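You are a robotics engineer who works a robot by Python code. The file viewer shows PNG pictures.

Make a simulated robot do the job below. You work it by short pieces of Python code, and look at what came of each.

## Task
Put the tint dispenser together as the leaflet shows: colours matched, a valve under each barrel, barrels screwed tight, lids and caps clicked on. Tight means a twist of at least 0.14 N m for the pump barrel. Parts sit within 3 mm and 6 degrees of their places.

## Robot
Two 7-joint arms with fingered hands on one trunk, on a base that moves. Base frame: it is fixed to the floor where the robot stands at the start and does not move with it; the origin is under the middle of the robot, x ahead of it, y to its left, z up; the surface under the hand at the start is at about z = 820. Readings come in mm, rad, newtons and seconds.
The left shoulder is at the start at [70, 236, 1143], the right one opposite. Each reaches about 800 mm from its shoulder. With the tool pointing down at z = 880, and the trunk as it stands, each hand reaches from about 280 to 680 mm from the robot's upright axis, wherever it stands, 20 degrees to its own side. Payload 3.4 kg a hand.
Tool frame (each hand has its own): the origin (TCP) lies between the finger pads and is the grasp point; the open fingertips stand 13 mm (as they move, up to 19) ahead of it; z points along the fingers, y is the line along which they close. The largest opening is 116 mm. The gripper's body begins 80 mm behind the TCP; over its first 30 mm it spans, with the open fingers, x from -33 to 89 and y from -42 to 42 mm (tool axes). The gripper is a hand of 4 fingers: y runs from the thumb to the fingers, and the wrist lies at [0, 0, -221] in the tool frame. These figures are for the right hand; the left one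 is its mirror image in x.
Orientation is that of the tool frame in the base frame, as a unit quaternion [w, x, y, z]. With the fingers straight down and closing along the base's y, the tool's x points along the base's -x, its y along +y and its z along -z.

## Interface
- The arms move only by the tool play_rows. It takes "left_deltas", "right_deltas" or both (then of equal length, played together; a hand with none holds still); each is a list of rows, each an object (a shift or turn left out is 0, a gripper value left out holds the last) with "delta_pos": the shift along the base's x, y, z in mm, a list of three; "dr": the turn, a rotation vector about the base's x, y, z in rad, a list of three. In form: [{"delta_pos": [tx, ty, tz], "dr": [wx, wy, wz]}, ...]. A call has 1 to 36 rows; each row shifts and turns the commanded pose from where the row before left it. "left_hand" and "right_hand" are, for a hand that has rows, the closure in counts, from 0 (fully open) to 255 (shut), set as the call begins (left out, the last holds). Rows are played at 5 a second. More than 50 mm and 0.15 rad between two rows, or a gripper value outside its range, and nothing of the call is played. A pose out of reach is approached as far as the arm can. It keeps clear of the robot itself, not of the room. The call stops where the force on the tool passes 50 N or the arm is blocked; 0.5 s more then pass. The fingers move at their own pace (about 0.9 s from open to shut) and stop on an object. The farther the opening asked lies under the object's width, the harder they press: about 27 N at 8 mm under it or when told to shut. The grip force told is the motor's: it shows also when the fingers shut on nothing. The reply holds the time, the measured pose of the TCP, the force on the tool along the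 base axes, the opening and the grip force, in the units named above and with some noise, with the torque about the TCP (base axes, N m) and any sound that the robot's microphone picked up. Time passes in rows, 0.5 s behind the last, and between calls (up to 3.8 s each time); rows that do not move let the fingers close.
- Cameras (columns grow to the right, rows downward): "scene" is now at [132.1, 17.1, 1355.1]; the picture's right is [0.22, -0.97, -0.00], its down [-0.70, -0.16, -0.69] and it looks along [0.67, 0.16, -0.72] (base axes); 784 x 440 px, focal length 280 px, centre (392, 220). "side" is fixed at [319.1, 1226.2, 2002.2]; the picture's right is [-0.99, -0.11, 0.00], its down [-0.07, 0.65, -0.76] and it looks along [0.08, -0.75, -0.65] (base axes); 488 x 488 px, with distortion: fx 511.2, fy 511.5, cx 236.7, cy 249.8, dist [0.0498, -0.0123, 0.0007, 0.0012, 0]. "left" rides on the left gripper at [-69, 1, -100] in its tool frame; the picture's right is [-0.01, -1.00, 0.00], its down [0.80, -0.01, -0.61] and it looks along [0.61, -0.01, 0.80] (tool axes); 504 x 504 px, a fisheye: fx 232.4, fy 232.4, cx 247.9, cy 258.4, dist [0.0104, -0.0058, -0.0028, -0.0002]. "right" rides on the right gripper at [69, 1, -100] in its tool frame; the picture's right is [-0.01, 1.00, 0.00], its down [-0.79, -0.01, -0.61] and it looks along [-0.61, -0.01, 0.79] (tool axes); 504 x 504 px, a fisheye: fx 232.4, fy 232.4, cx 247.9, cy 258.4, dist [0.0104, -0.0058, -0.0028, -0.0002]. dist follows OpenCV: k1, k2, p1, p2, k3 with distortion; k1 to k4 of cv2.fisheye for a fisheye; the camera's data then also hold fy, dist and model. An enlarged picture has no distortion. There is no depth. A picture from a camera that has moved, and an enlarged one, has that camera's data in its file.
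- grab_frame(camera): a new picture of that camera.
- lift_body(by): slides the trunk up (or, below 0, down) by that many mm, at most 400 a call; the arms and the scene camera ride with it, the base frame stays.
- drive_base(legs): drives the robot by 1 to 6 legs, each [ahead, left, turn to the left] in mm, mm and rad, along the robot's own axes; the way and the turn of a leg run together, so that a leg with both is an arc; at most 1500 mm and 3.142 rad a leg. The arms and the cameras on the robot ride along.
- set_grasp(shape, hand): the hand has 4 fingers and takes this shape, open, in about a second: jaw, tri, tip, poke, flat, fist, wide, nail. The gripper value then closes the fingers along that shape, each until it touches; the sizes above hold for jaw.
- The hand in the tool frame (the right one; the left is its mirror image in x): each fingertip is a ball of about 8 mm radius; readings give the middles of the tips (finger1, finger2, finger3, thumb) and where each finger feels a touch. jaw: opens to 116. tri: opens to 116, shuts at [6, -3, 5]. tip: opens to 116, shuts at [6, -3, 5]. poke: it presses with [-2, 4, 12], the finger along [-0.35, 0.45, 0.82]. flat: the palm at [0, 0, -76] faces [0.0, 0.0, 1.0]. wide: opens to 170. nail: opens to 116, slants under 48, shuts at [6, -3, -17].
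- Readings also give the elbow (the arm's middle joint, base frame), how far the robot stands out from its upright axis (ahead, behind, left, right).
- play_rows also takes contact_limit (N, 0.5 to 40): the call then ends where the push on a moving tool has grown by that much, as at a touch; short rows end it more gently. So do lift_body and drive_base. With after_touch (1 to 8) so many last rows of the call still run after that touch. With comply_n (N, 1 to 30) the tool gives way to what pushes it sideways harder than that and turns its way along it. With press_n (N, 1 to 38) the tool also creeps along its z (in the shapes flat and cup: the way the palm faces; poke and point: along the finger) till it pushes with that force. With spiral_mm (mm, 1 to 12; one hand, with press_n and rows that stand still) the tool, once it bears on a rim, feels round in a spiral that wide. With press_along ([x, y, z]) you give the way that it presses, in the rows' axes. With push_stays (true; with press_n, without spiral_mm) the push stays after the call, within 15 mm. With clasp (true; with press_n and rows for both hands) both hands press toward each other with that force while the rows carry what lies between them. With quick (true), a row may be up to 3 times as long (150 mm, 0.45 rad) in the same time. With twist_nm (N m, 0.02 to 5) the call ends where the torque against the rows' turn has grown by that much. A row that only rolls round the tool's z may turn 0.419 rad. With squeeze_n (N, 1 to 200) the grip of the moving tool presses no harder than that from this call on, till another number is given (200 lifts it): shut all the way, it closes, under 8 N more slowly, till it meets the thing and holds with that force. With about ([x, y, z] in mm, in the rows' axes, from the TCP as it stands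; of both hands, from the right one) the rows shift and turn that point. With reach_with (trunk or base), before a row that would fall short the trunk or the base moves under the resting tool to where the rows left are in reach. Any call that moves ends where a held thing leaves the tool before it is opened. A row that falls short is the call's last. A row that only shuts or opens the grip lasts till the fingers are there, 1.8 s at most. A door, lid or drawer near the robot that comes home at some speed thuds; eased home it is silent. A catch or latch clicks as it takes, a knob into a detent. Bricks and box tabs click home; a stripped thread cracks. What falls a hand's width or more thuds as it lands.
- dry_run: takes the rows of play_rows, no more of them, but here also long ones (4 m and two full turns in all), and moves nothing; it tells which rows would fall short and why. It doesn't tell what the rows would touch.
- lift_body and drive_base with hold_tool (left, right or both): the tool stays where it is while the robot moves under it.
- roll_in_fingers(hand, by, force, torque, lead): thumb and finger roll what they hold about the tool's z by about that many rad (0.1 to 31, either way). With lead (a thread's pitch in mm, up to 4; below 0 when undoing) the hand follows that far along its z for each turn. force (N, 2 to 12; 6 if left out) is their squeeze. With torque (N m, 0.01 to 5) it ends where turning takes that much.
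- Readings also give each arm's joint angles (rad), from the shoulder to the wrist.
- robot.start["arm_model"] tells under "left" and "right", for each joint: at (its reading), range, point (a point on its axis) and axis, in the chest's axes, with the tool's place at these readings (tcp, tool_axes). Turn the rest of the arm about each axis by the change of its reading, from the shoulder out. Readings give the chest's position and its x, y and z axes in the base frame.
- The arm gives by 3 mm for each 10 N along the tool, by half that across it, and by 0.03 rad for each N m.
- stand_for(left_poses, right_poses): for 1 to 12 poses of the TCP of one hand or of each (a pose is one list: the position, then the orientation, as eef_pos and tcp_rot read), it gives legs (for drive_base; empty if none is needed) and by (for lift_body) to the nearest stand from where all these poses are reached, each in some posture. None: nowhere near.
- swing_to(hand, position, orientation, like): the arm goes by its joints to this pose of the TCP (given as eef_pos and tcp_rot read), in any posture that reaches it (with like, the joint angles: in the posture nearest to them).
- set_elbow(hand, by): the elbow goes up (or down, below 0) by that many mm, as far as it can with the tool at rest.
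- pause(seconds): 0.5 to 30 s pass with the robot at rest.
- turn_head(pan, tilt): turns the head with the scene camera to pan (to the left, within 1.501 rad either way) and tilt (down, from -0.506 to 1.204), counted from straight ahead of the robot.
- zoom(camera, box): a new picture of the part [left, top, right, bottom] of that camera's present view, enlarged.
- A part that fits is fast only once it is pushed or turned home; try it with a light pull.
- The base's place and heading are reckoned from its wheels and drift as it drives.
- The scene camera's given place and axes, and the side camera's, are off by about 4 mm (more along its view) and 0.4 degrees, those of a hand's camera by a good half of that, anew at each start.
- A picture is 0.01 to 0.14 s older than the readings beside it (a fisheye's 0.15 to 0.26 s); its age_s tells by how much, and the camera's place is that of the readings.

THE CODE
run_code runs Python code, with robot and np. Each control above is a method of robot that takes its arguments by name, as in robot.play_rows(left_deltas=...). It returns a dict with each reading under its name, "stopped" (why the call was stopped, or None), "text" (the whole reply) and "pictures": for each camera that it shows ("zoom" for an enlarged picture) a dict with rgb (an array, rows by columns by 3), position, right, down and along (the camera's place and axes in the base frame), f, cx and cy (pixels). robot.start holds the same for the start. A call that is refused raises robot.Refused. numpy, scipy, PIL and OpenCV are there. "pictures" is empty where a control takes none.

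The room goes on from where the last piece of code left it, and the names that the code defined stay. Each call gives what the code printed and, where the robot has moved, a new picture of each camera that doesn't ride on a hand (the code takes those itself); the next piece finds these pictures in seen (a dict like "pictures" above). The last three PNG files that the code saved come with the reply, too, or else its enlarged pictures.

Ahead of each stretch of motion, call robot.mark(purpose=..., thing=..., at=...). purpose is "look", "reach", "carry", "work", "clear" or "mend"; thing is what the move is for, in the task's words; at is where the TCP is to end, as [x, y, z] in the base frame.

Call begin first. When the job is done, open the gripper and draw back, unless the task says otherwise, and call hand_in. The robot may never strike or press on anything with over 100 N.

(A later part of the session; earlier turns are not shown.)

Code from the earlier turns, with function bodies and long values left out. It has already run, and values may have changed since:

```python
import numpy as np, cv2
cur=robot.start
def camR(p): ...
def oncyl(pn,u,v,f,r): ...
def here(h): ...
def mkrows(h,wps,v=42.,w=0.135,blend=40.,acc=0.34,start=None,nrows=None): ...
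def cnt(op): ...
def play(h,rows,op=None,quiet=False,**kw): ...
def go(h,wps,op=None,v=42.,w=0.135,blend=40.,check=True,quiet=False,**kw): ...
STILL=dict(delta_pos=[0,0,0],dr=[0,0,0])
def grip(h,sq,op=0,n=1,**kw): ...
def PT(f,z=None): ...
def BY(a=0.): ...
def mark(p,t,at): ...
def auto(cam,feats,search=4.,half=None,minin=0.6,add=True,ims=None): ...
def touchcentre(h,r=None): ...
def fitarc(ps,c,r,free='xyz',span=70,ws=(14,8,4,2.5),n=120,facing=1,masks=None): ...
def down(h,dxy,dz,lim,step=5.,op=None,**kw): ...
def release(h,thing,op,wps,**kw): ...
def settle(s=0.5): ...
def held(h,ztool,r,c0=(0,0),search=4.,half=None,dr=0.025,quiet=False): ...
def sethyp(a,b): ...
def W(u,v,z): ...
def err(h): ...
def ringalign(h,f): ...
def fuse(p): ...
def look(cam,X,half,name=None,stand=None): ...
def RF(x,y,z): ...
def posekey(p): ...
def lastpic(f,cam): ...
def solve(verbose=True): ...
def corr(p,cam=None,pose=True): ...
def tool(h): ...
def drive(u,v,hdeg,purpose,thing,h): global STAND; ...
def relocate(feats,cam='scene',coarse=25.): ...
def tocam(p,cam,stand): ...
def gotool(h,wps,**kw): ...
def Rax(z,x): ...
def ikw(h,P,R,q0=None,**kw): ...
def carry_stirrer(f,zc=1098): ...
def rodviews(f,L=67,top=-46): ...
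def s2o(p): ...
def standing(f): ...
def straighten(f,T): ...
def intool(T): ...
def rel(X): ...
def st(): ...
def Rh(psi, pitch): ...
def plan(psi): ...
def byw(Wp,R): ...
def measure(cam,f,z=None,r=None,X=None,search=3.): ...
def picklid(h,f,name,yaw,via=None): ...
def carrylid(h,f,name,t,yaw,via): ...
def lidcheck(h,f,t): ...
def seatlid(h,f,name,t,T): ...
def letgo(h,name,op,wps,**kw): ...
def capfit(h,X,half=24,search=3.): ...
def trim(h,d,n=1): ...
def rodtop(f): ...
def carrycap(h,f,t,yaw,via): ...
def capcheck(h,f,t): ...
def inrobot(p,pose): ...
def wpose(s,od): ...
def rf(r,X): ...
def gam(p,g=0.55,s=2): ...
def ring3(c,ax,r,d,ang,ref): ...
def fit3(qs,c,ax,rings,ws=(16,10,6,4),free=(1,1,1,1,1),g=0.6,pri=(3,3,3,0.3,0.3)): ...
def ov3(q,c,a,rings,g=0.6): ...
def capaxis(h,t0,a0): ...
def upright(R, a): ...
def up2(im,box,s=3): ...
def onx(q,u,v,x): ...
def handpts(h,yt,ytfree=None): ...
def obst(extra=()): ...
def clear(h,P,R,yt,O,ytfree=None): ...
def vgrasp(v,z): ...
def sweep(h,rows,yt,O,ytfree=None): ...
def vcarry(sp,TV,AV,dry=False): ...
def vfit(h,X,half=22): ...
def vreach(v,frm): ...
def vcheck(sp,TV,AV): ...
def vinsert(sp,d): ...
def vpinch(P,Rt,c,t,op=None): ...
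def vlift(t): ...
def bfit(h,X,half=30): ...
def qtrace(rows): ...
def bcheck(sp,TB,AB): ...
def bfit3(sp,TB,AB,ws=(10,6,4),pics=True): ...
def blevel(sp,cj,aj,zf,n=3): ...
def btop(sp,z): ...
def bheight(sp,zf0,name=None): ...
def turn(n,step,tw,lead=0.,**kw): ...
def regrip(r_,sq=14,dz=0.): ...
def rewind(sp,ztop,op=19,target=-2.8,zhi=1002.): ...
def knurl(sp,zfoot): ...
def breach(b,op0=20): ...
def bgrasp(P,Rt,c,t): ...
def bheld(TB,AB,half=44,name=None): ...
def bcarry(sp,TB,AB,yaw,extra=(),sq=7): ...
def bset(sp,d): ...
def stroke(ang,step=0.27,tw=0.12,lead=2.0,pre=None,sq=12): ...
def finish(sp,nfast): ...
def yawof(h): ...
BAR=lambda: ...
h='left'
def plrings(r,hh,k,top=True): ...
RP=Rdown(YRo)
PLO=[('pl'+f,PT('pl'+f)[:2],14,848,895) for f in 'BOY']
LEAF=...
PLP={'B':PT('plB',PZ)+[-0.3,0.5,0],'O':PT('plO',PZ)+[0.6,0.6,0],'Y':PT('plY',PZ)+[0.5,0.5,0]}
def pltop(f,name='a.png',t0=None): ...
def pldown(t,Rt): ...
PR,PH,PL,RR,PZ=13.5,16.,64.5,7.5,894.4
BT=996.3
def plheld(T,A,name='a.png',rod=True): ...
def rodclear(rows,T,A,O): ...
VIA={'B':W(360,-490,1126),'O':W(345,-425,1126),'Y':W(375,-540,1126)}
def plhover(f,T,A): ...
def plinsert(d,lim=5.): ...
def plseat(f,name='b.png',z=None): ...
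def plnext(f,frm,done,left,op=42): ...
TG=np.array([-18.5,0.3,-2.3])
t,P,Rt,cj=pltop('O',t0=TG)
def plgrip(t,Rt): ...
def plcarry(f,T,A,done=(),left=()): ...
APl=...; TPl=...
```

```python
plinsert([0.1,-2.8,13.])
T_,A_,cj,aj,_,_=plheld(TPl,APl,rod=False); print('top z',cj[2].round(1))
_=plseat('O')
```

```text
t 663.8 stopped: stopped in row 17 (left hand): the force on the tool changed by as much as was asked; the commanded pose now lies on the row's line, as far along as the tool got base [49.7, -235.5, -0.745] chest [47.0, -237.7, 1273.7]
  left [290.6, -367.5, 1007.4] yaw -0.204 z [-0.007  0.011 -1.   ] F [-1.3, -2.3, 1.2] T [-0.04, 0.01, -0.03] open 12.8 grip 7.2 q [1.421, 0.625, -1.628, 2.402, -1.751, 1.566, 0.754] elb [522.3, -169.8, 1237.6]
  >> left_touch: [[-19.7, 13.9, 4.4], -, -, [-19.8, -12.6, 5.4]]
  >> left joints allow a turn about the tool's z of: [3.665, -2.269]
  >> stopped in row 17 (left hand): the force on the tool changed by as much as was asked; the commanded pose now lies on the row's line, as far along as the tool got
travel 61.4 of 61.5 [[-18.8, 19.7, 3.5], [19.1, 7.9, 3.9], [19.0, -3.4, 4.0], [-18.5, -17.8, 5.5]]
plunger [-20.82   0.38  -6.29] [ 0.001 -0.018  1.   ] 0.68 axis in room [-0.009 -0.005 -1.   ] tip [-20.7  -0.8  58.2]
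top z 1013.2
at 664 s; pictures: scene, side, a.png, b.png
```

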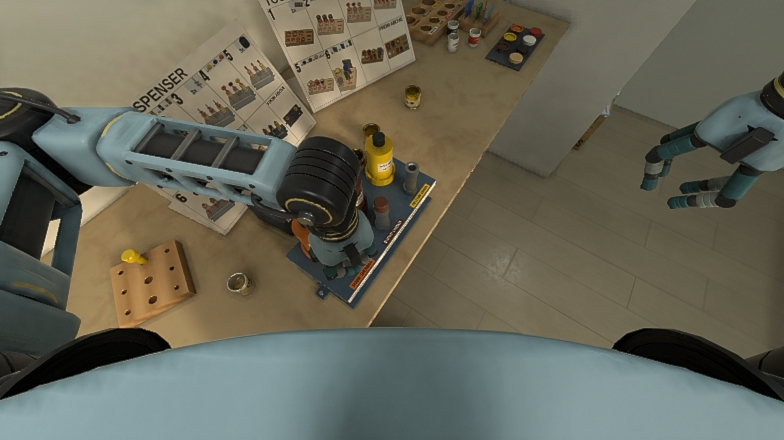

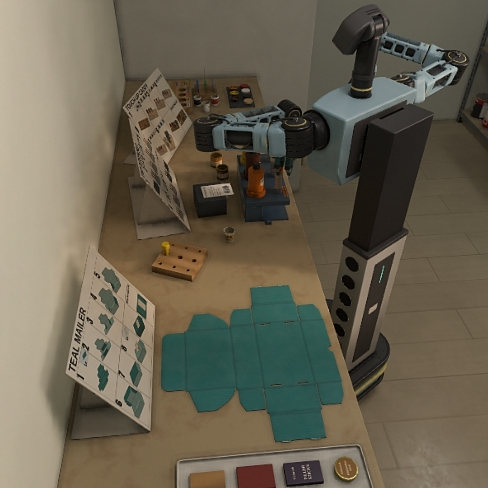

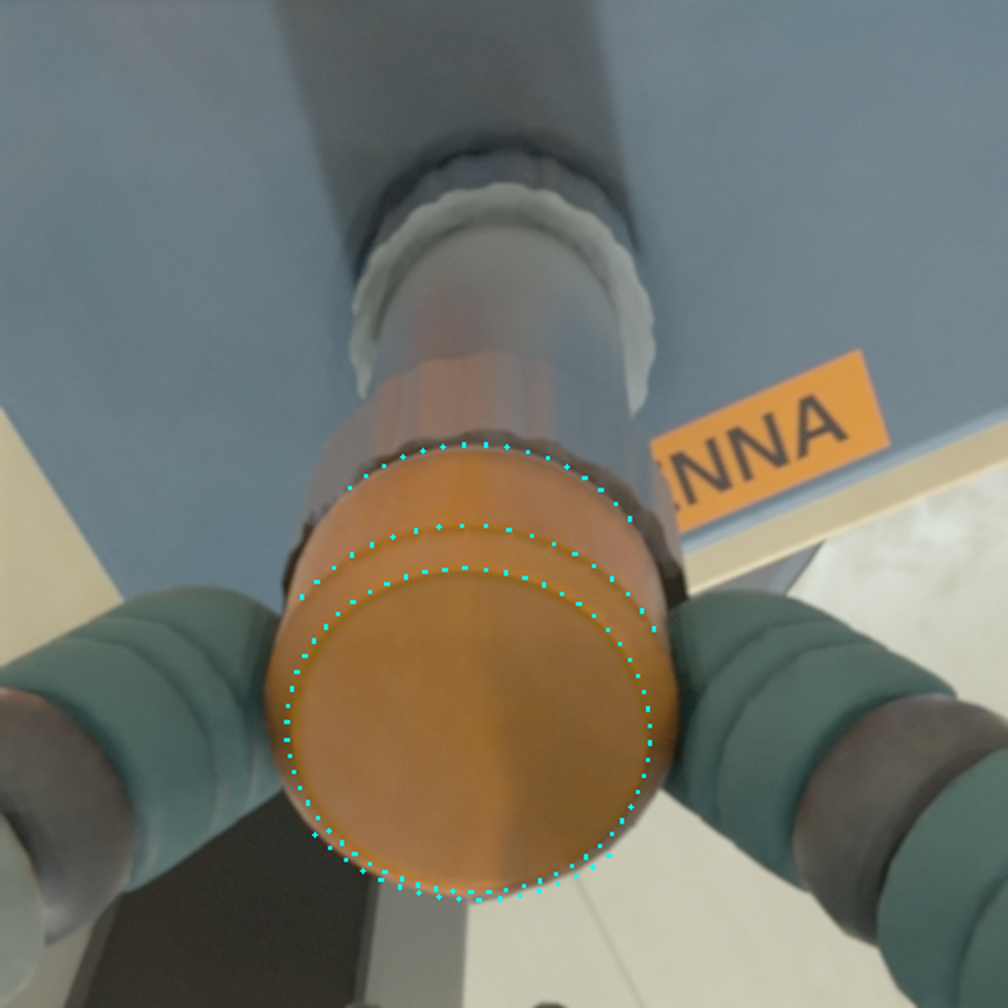

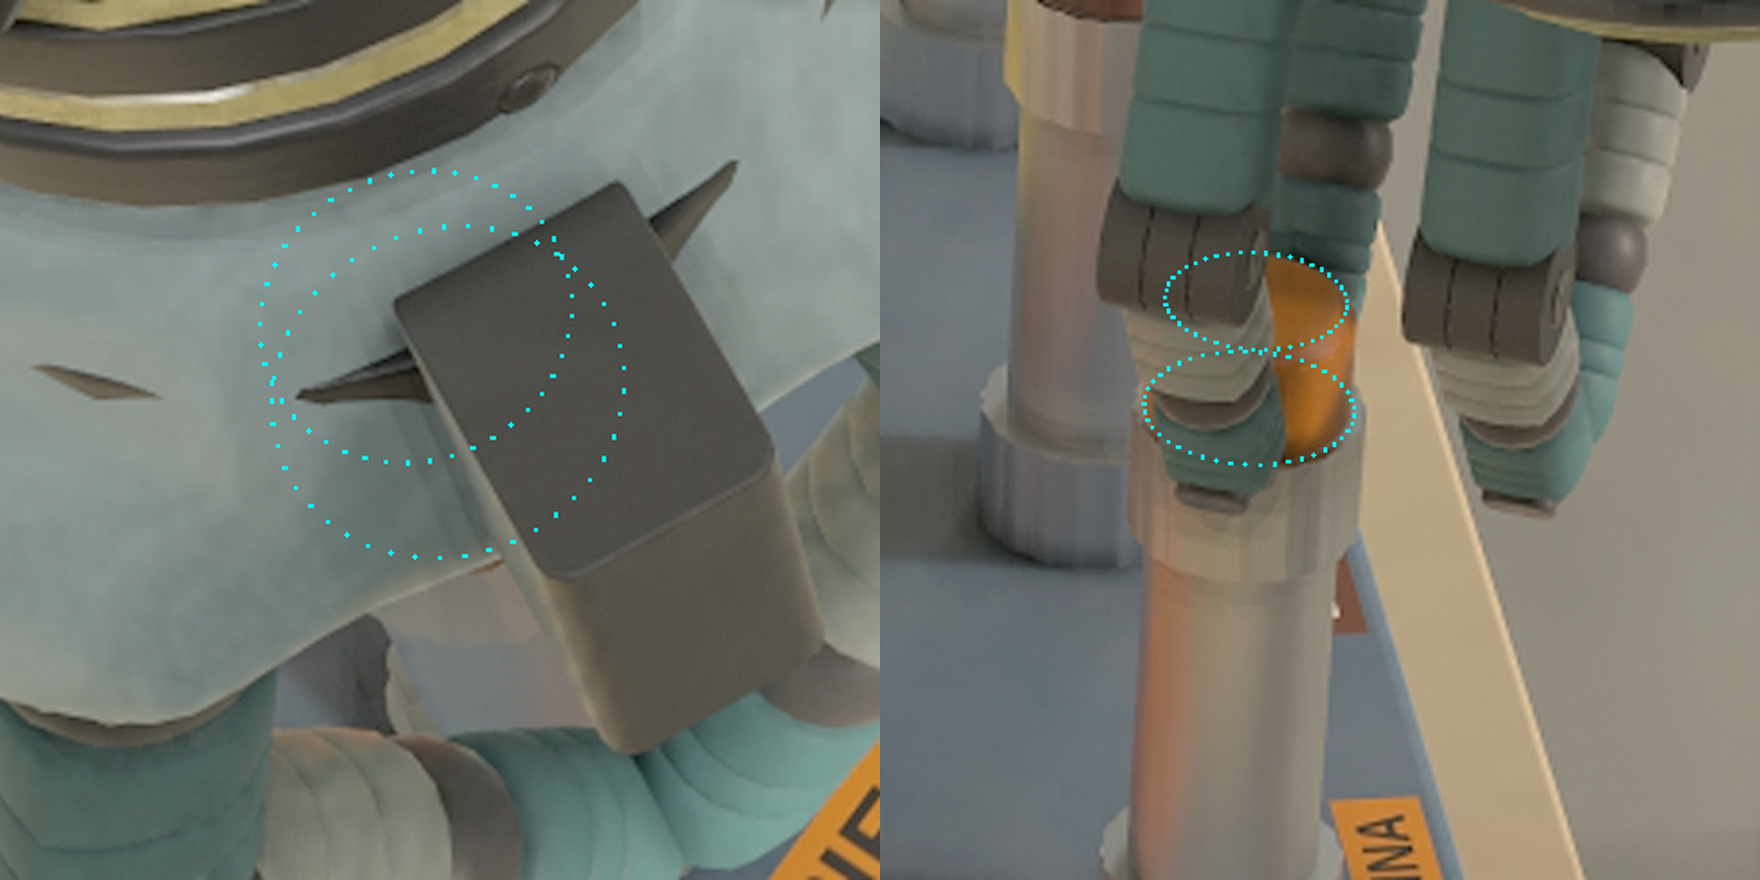

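```python
PLP['Y']=PLP['Y']+[-2.0,1.0,0]
if plnext('Y','O','BO','Y'):
    t,P,Rt,cj=pltop('Y'); _=plseat('O')
```

```text
19 [(39.2, 'canO'), (40.2, 'canO'), (50.4, 'canO'), (45.7, 'capO'), (31.6, 'capO'), (32.8, 'capO'), (31.1, 'capO'), (46.3, 'capO'), (78.9, 'capO'), (111.5, 'capO'), (142.6, 'capO'), (123.7, 'leaf'), (95.8, 'leaf'), (74.5, 'leaf'), (62.3, 'leaf'), (64.2, 'leaf'), (38.8, 'plY'), (18.2, 'plY'), (9.6, 'plY')] every row is in reach
t 669.7 stopped: None base [49.7, -235.5, -0.745] chest [47.4, -235.5, 1272.9]
  left [641.4, -34.9, 909.4] yaw -0.204 z [ 0.001  0.01  -1.   ] F [0.5, -0.2, 0.5] T [-0.01, -0.01, -0.04] open 41.8 grip 0.0 q [1.236, 1.798, -1.742, 1.751, -1.593, 1.072, -1.073] elb [420.5, 112.0, 1275.9]
  >> left joints allow a turn about the tool's z of: [1.92, -4.014]
top in tool [-17.93  -2.21  14.75] 0.5 seen - model [ 0.  -2.2  0.5] tool z [ 0.001  0.01  -1.   ] [[-19.2, 28.9, 4.3], [19.2, 29.1, 4.6], [18.9, -29.5, 5.2], [-17.9, -28.6, 4.8]]
at 670 s; pictures: scene, side, a.png, b.png
```

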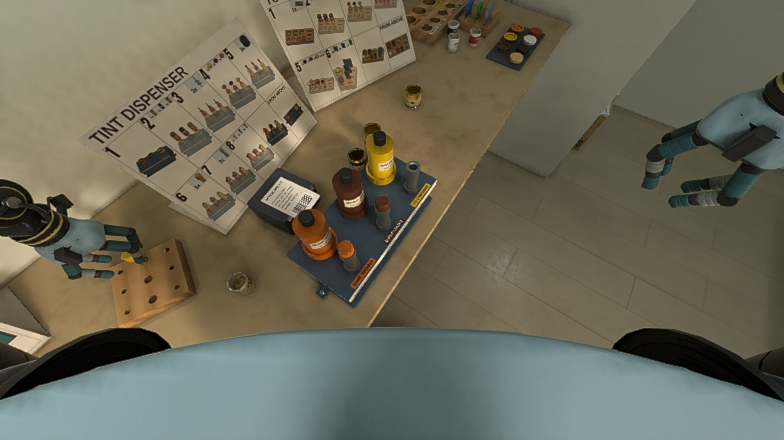

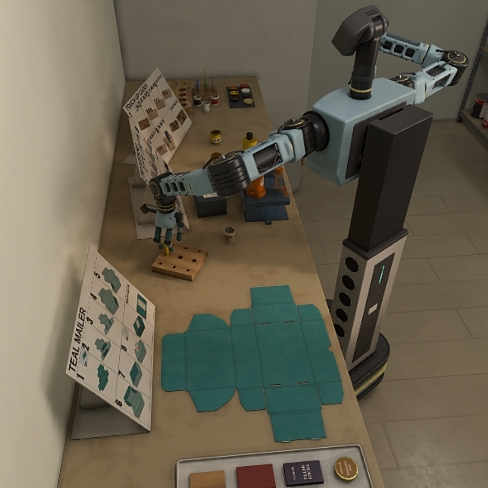

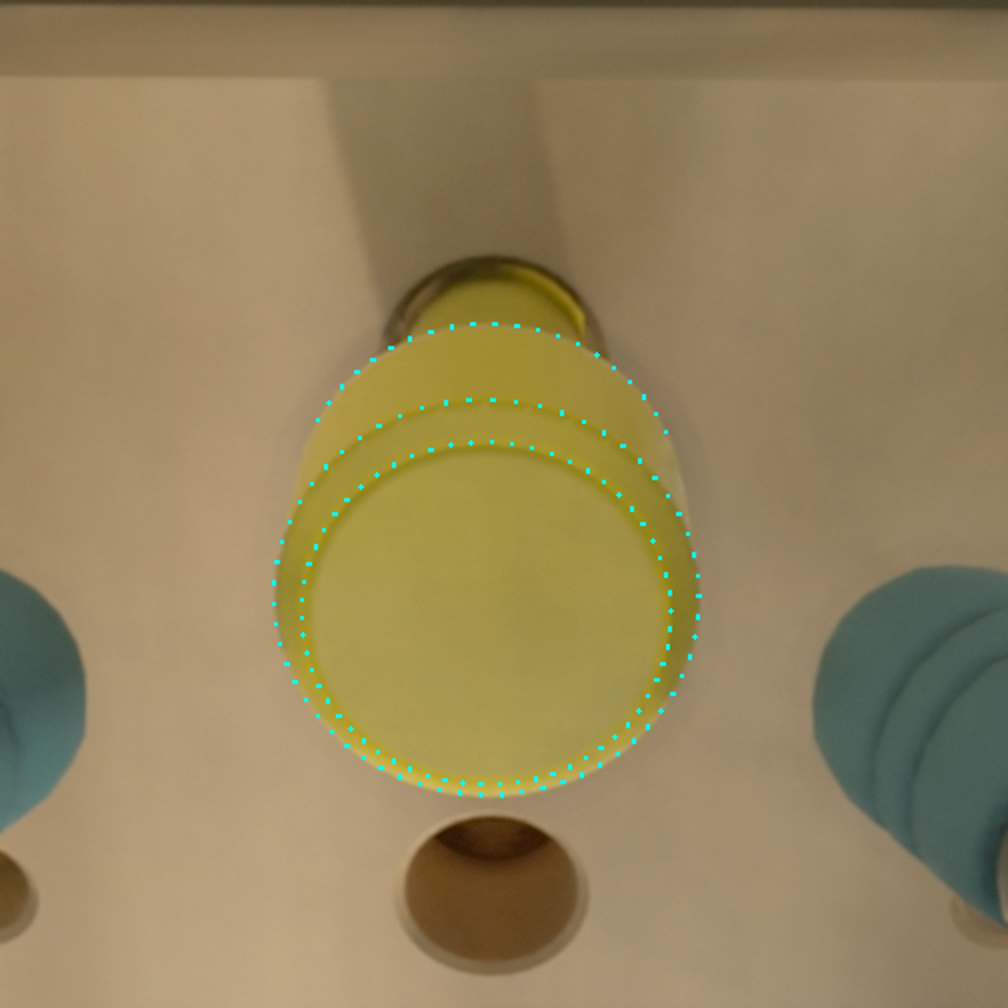

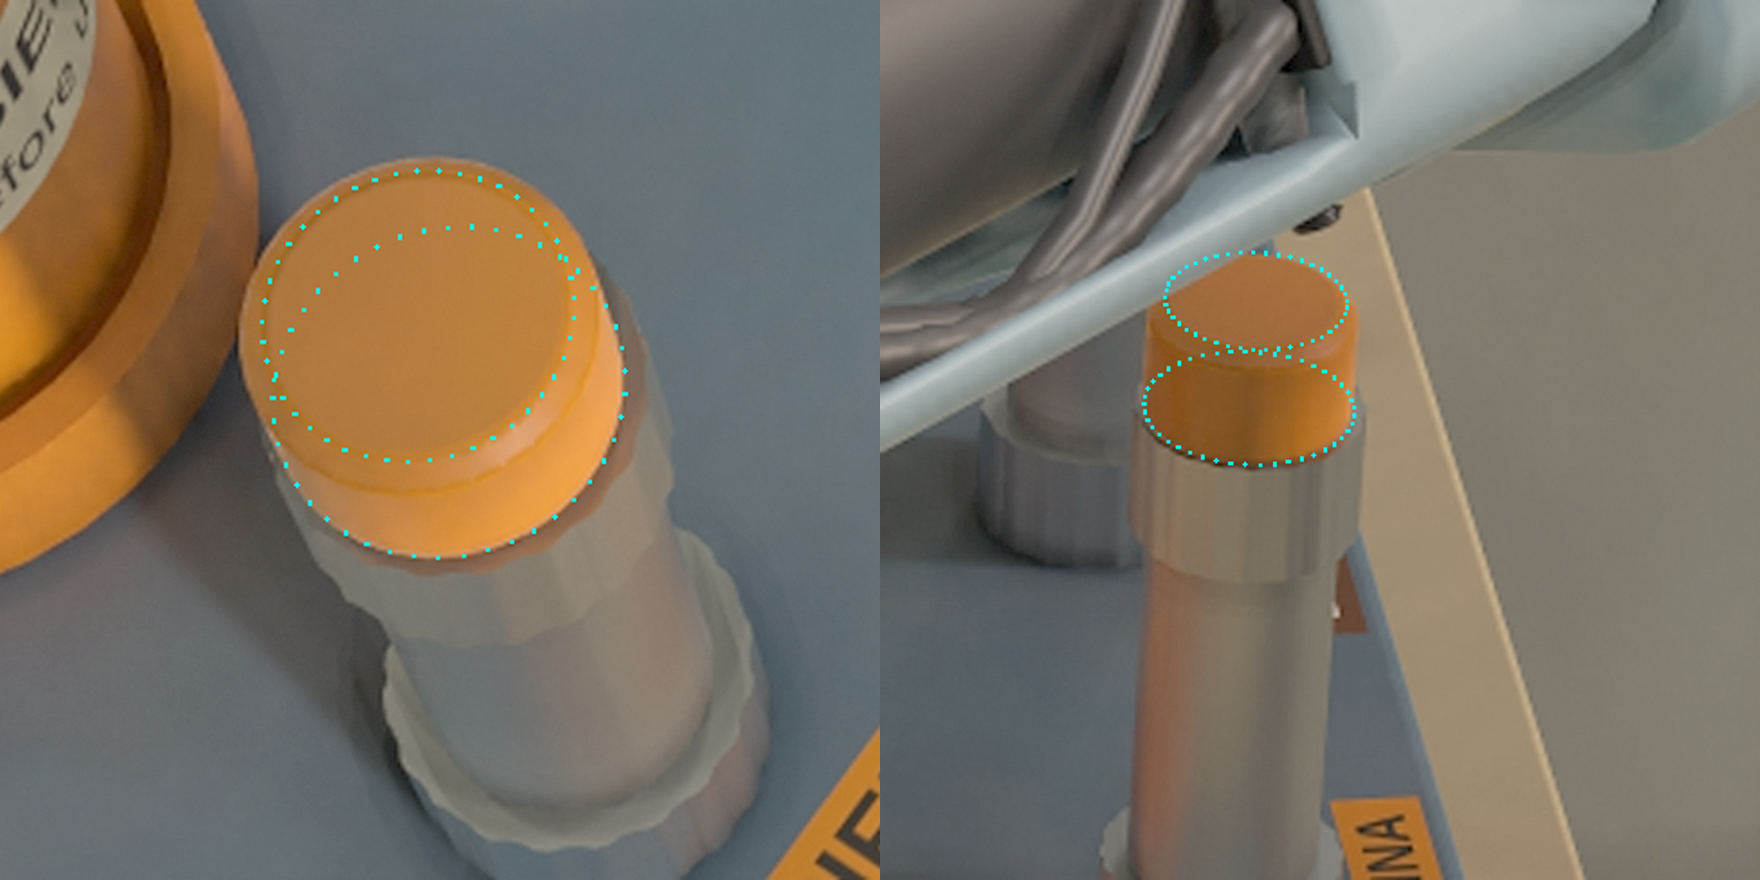

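```python
TG=np.array([-18.1,-0.7,-2.0])
pldown(t,Rt)
t,P,Rt,cj=pltop('Y',t0=TG)
```

```text
None [642.6, -36.2, 893.3]
top in tool [-18.25   1.34  -1.36] 0.61 seen - model [ 0.9 -1.6 -0.7] tool z [ 0.     0.009 -1.   ] [[-18.7, 26.3, 5.5], [19.4, 26.2, 4.7], [19.5, -26.5, 3.9], [-17.9, -25.4, 5.1]]
at 671 s; pictures: scene, side, a.png
```

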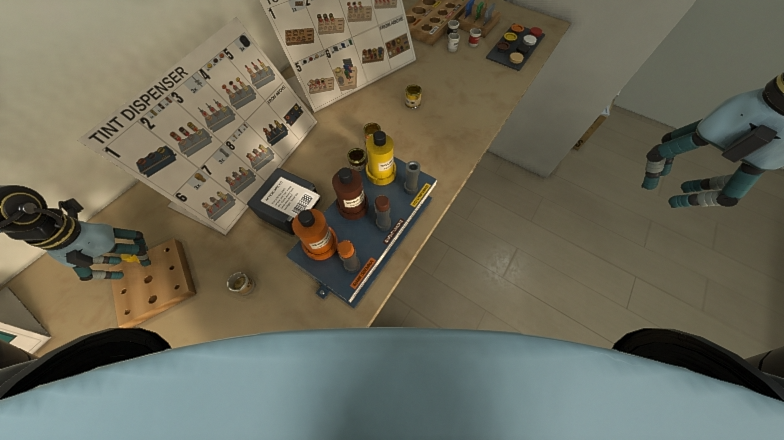

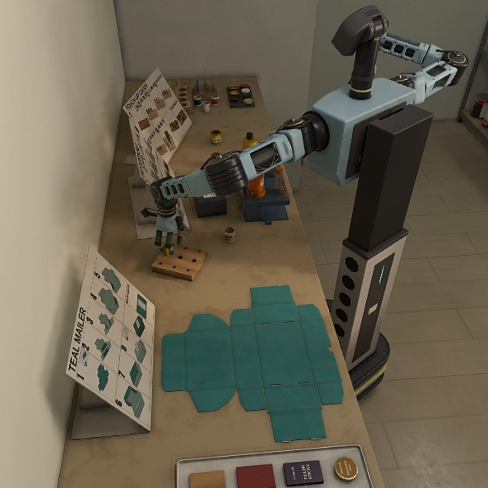

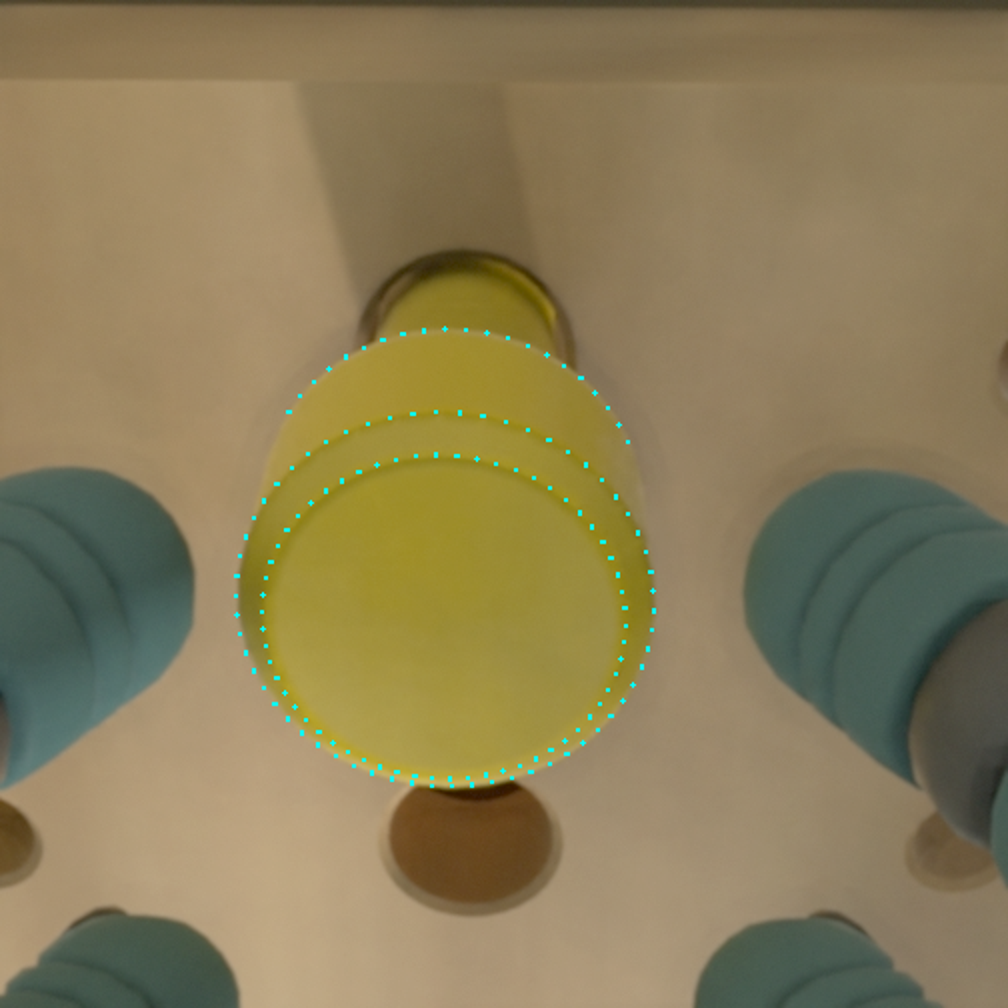

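```python
TG=np.array([-17.4,0,-2.])
plgrip(t,Rt)
TPl,APl,cj,aj,_,_=plheld(np.array([-17.8,0.5,-2]),np.array([0,0,1.]),rod=False); print(cur[h+'_fingertips'])
```

```text
t 672.1 stopped: None base [49.7, -235.5, -0.745] chest [47.5, -235.6, 1272.9]
  left [643.3, -35.5, 892.0] yaw -0.204 z [ 0.001  0.008 -1.   ] F [-0.2, -0.4, -0.3] T [-0.01, 0.0, -0.03] open 15.2 grip 0.4 q [1.211, 1.761, -1.768, 1.717, -1.59, 1.021, -1.072] elb [427.7, 109.1, 1278.1]
  >> left_mean force: [0.19, 0.13, 0.18]
  >> left_touch: [[-17.9, 15.8, 3.7], -, -, [-17.8, -12.5, 5.2]]
  >> right_mean force: [0.1, -0.14, 0.2]
  >> left joints allow a turn about the tool's z of: [1.92, -4.014]
plunger [-18.02   1.79  -2.74] [-0.006 -0.048  0.999] 1.0 axis in room [-0.004 -0.041 -0.999] tip [-18.4  -1.3  61.7]
[[-19.1, 22.6, 5.0], [18.8, 9.3, 4.6], [19.5, -6.6, 5.3], [-17.7, -19.8, 5.4]]
at 672 s; pictures: scene, side, a.png
```

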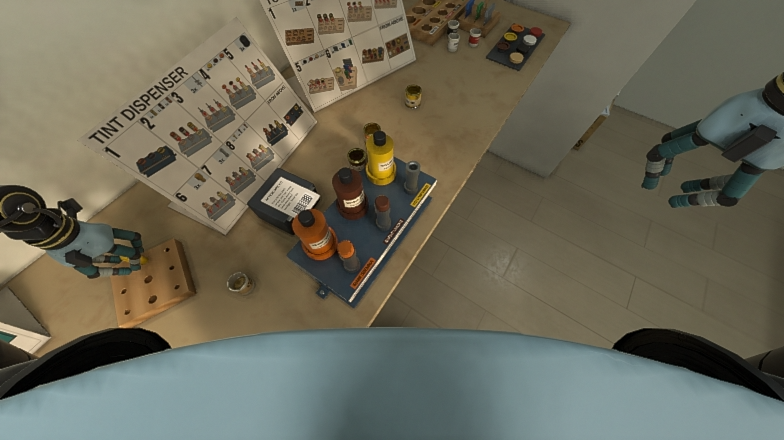

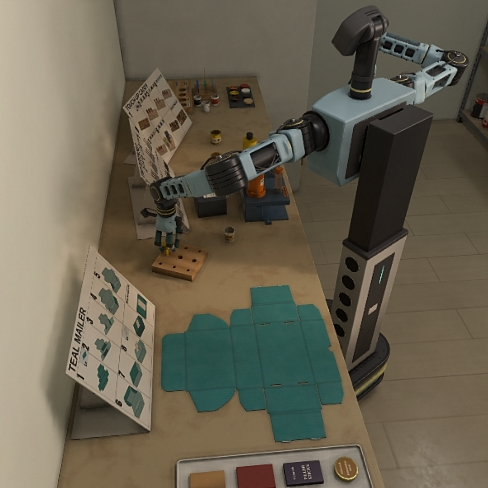

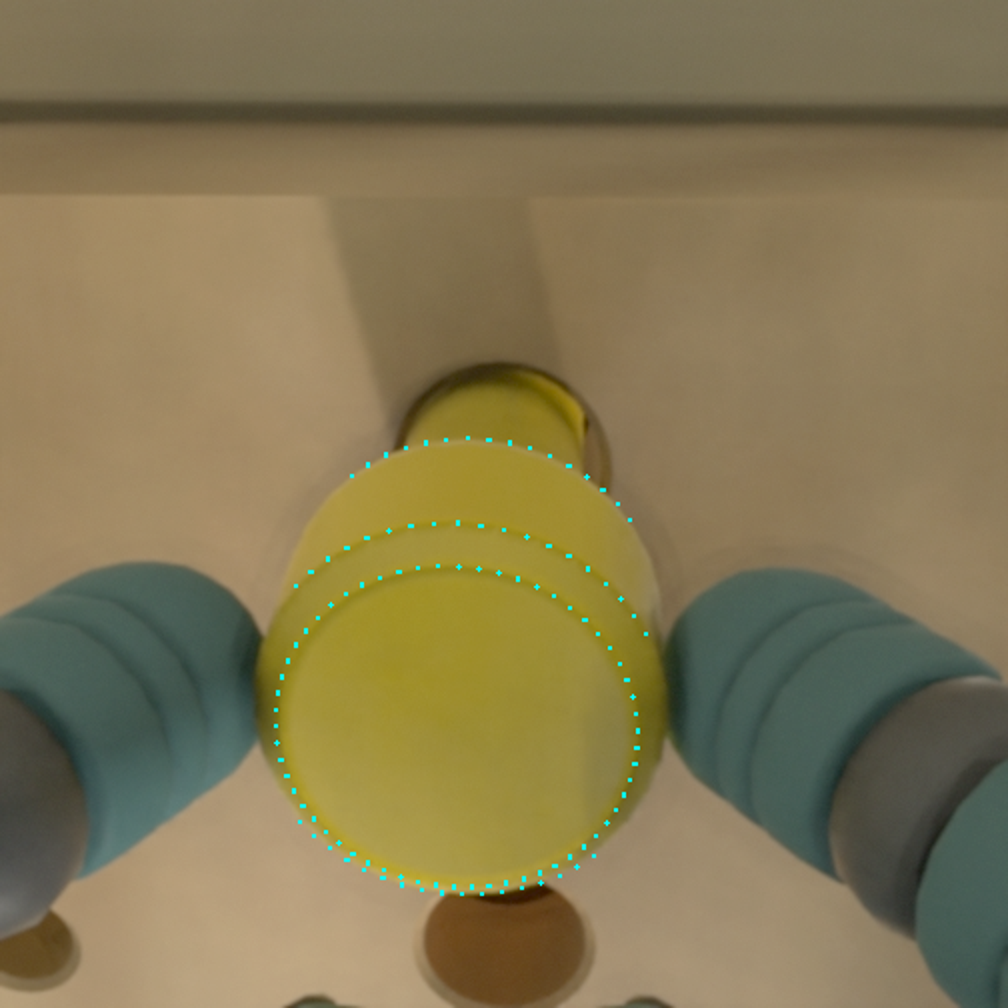

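```python
TPl=np.array([-18.0,1.6,-2.7]); APl=np.array([-0.005,-0.028,1.]); APl/=np.linalg.norm(APl)
if plcarry('Y',TPl+[0,-2.2,0],APl,done='BO',left=''): TPl,APl,d,aj=plhover('Y',TPl,APl)
```

```text
29 (58.2, 'barY') (8.8, 'barY') every row is in reach
[[0.0, 0.0, 0.0], [0.0, 0.0, 0.0], [0.0, 0.0, 3.0], [0.0, 0.0, 10.3], [0.0, 0.0, 25.0], [-0.2, -0.2, 47.0], [-4.6, -6.4, 75.1], [-18.0, -25.3, 103.1]]
t 679.3 stopped: None base [49.7, -235.5, -0.745] chest [46.6, -238.3, 1275.8]
  left [345.0, -581.3, 1069.7] yaw -0.200 z [-0.001  0.028 -1.   ] F [0.4, 0.5, 0.4] T [0.02, -0.02, 0.0] open 14.2 grip 6.6 q [1.539, 0.079, -1.478, 1.375, -1.607, 1.674, 0.271] elb [454.8, -302.0, 1268.9]
  >> left_touch: [[-16.7, 14.6, 4.4], -, -, [-17.9, -12.0, 3.8]]
  >> left joints allow a turn about the tool's z of: [3.142, -2.793]
plunger [-16.96   1.58  -2.09] [-0.01  -0.019  1.   ] 0.9 axis in room [ 0.005  0.007 -1.   ] tip [-17.6   0.4  62.4]
hand cam: barrel seen - model [1.3 1.  0. ] 0.97 tip - barrel [-0.8  1.9 10.5]
scene barrel [ 0.2 -0.4  0. ] scene+hand tip - barrel [-0.7  1.6 11.6] 0.96
at 679 s; pictures: scene, side, a.png, b.png
```

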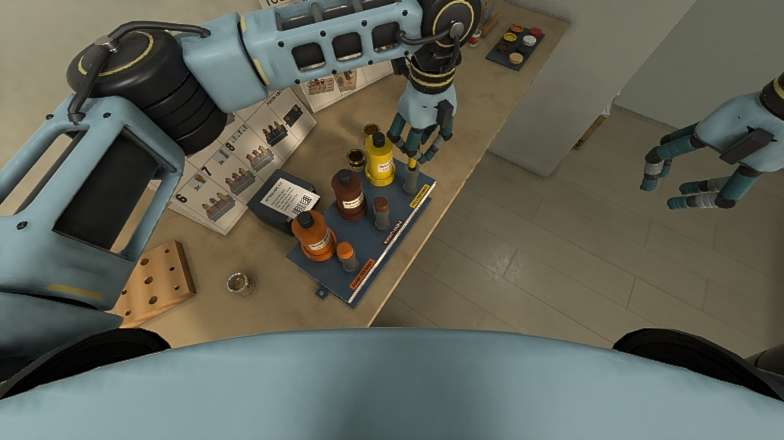

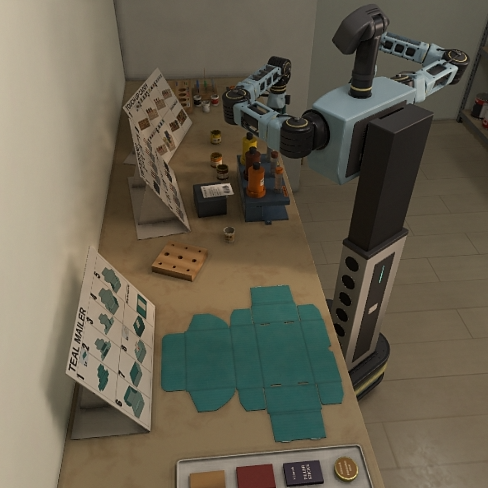

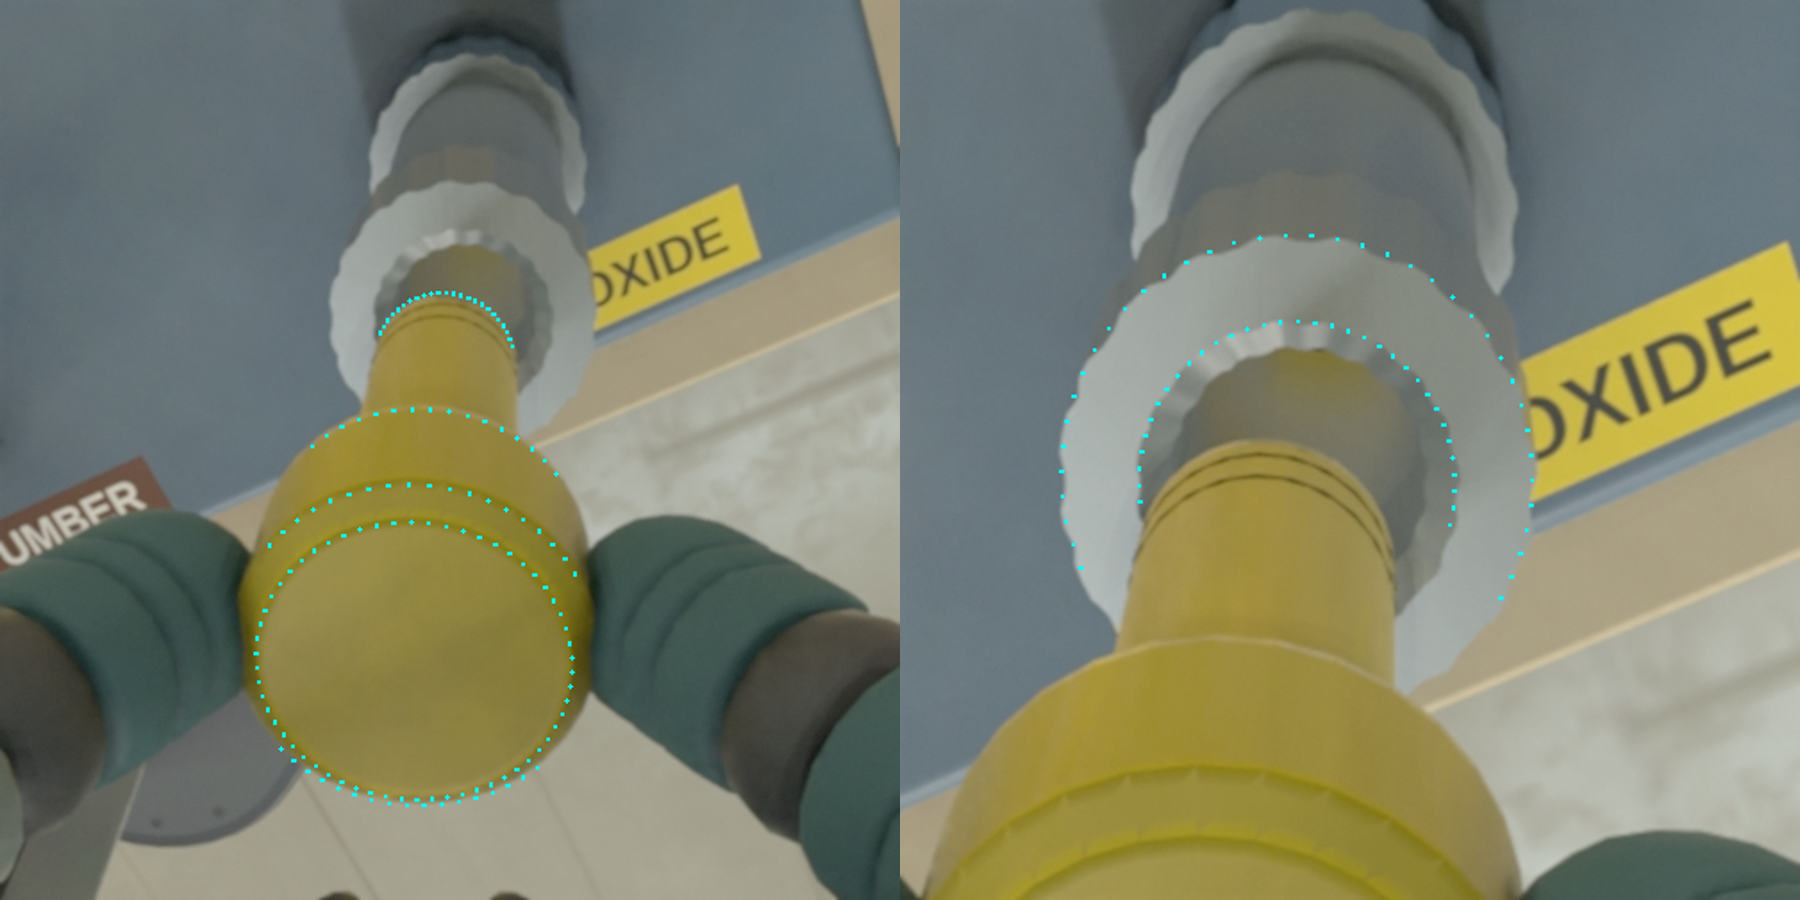

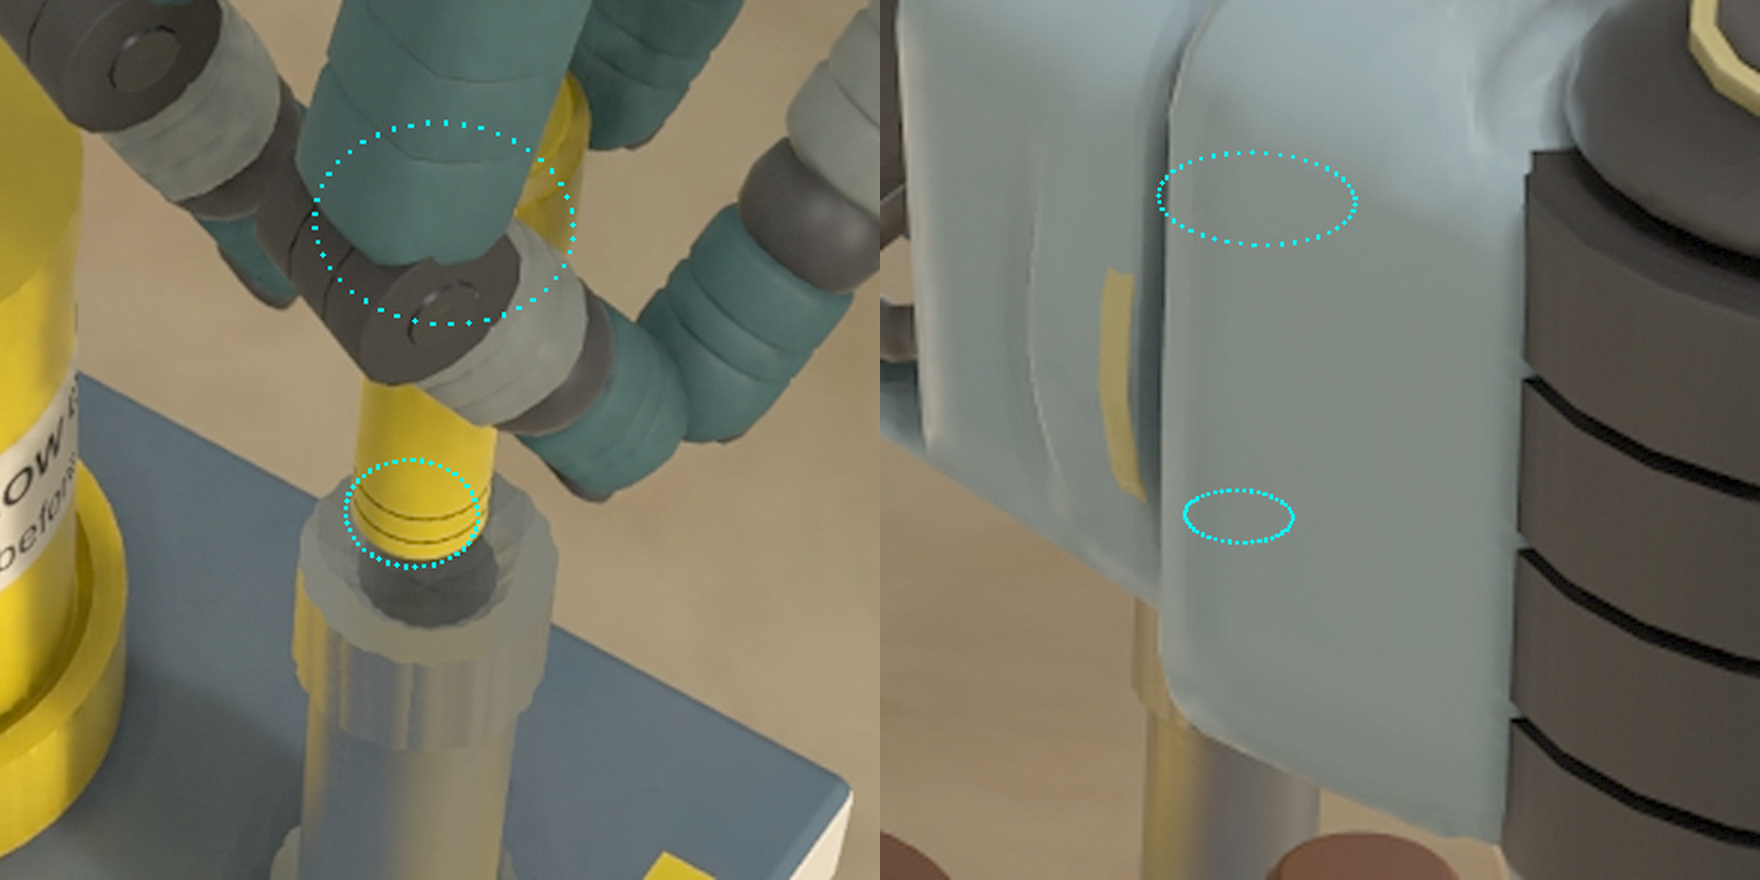

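```python
plinsert([-0.4,2.1,11.3])
T_,A_,cj,aj,_,_=plheld(TPl,APl,rod=False); print('top z',cj[2].round(1))
_=plseat('Y')
```

```text
t 683.5 stopped: stopped in row 17 (left hand): the force on the tool changed by as much as was asked; the commanded pose now lies on the row's line, as far along as the tool got base [49.7, -235.5, -0.745] chest [46.5, -238.2, 1275.7]
  left [343.4, -584.6, 1010.4] yaw -0.202 z [ 0.001  0.028 -1.   ] F [-0.4, -0.4, 1.6] T [-0.04, -0.04, -0.01] open 14.2 grip 6.9 q [1.449, 0.073, -1.557, 1.354, -1.681, 1.571, 0.258] elb [449.3, -302.8, 1241.8]
  >> left_touch: [[-17.2, 15.6, 4.0], -, -, [-17.6, -11.5, 3.8]]
  >> left joints allow a turn about the tool's z of: [3.142, -2.793]
  >> stopped in row 17 (left hand): the force on the tool changed by as much as was asked; the commanded pose now lies on the row's line, as far along as the tool got
travel 59.3 of 59.8 [[-18.3, 20.4, 4.4], [18.7, 7.4, 3.9], [18.7, -4.8, 4.4], [-18.0, -16.8, 4.6]]
plunger [-17.37   1.54  -3.46] [-0.043 -0.022  0.999] 0.73 axis in room [ 0.037 -0.003 -0.999] tip [-20.1   0.1  61. ]
top z 1013.3
at 683 s; pictures: scene, side, a.png, b.png
```

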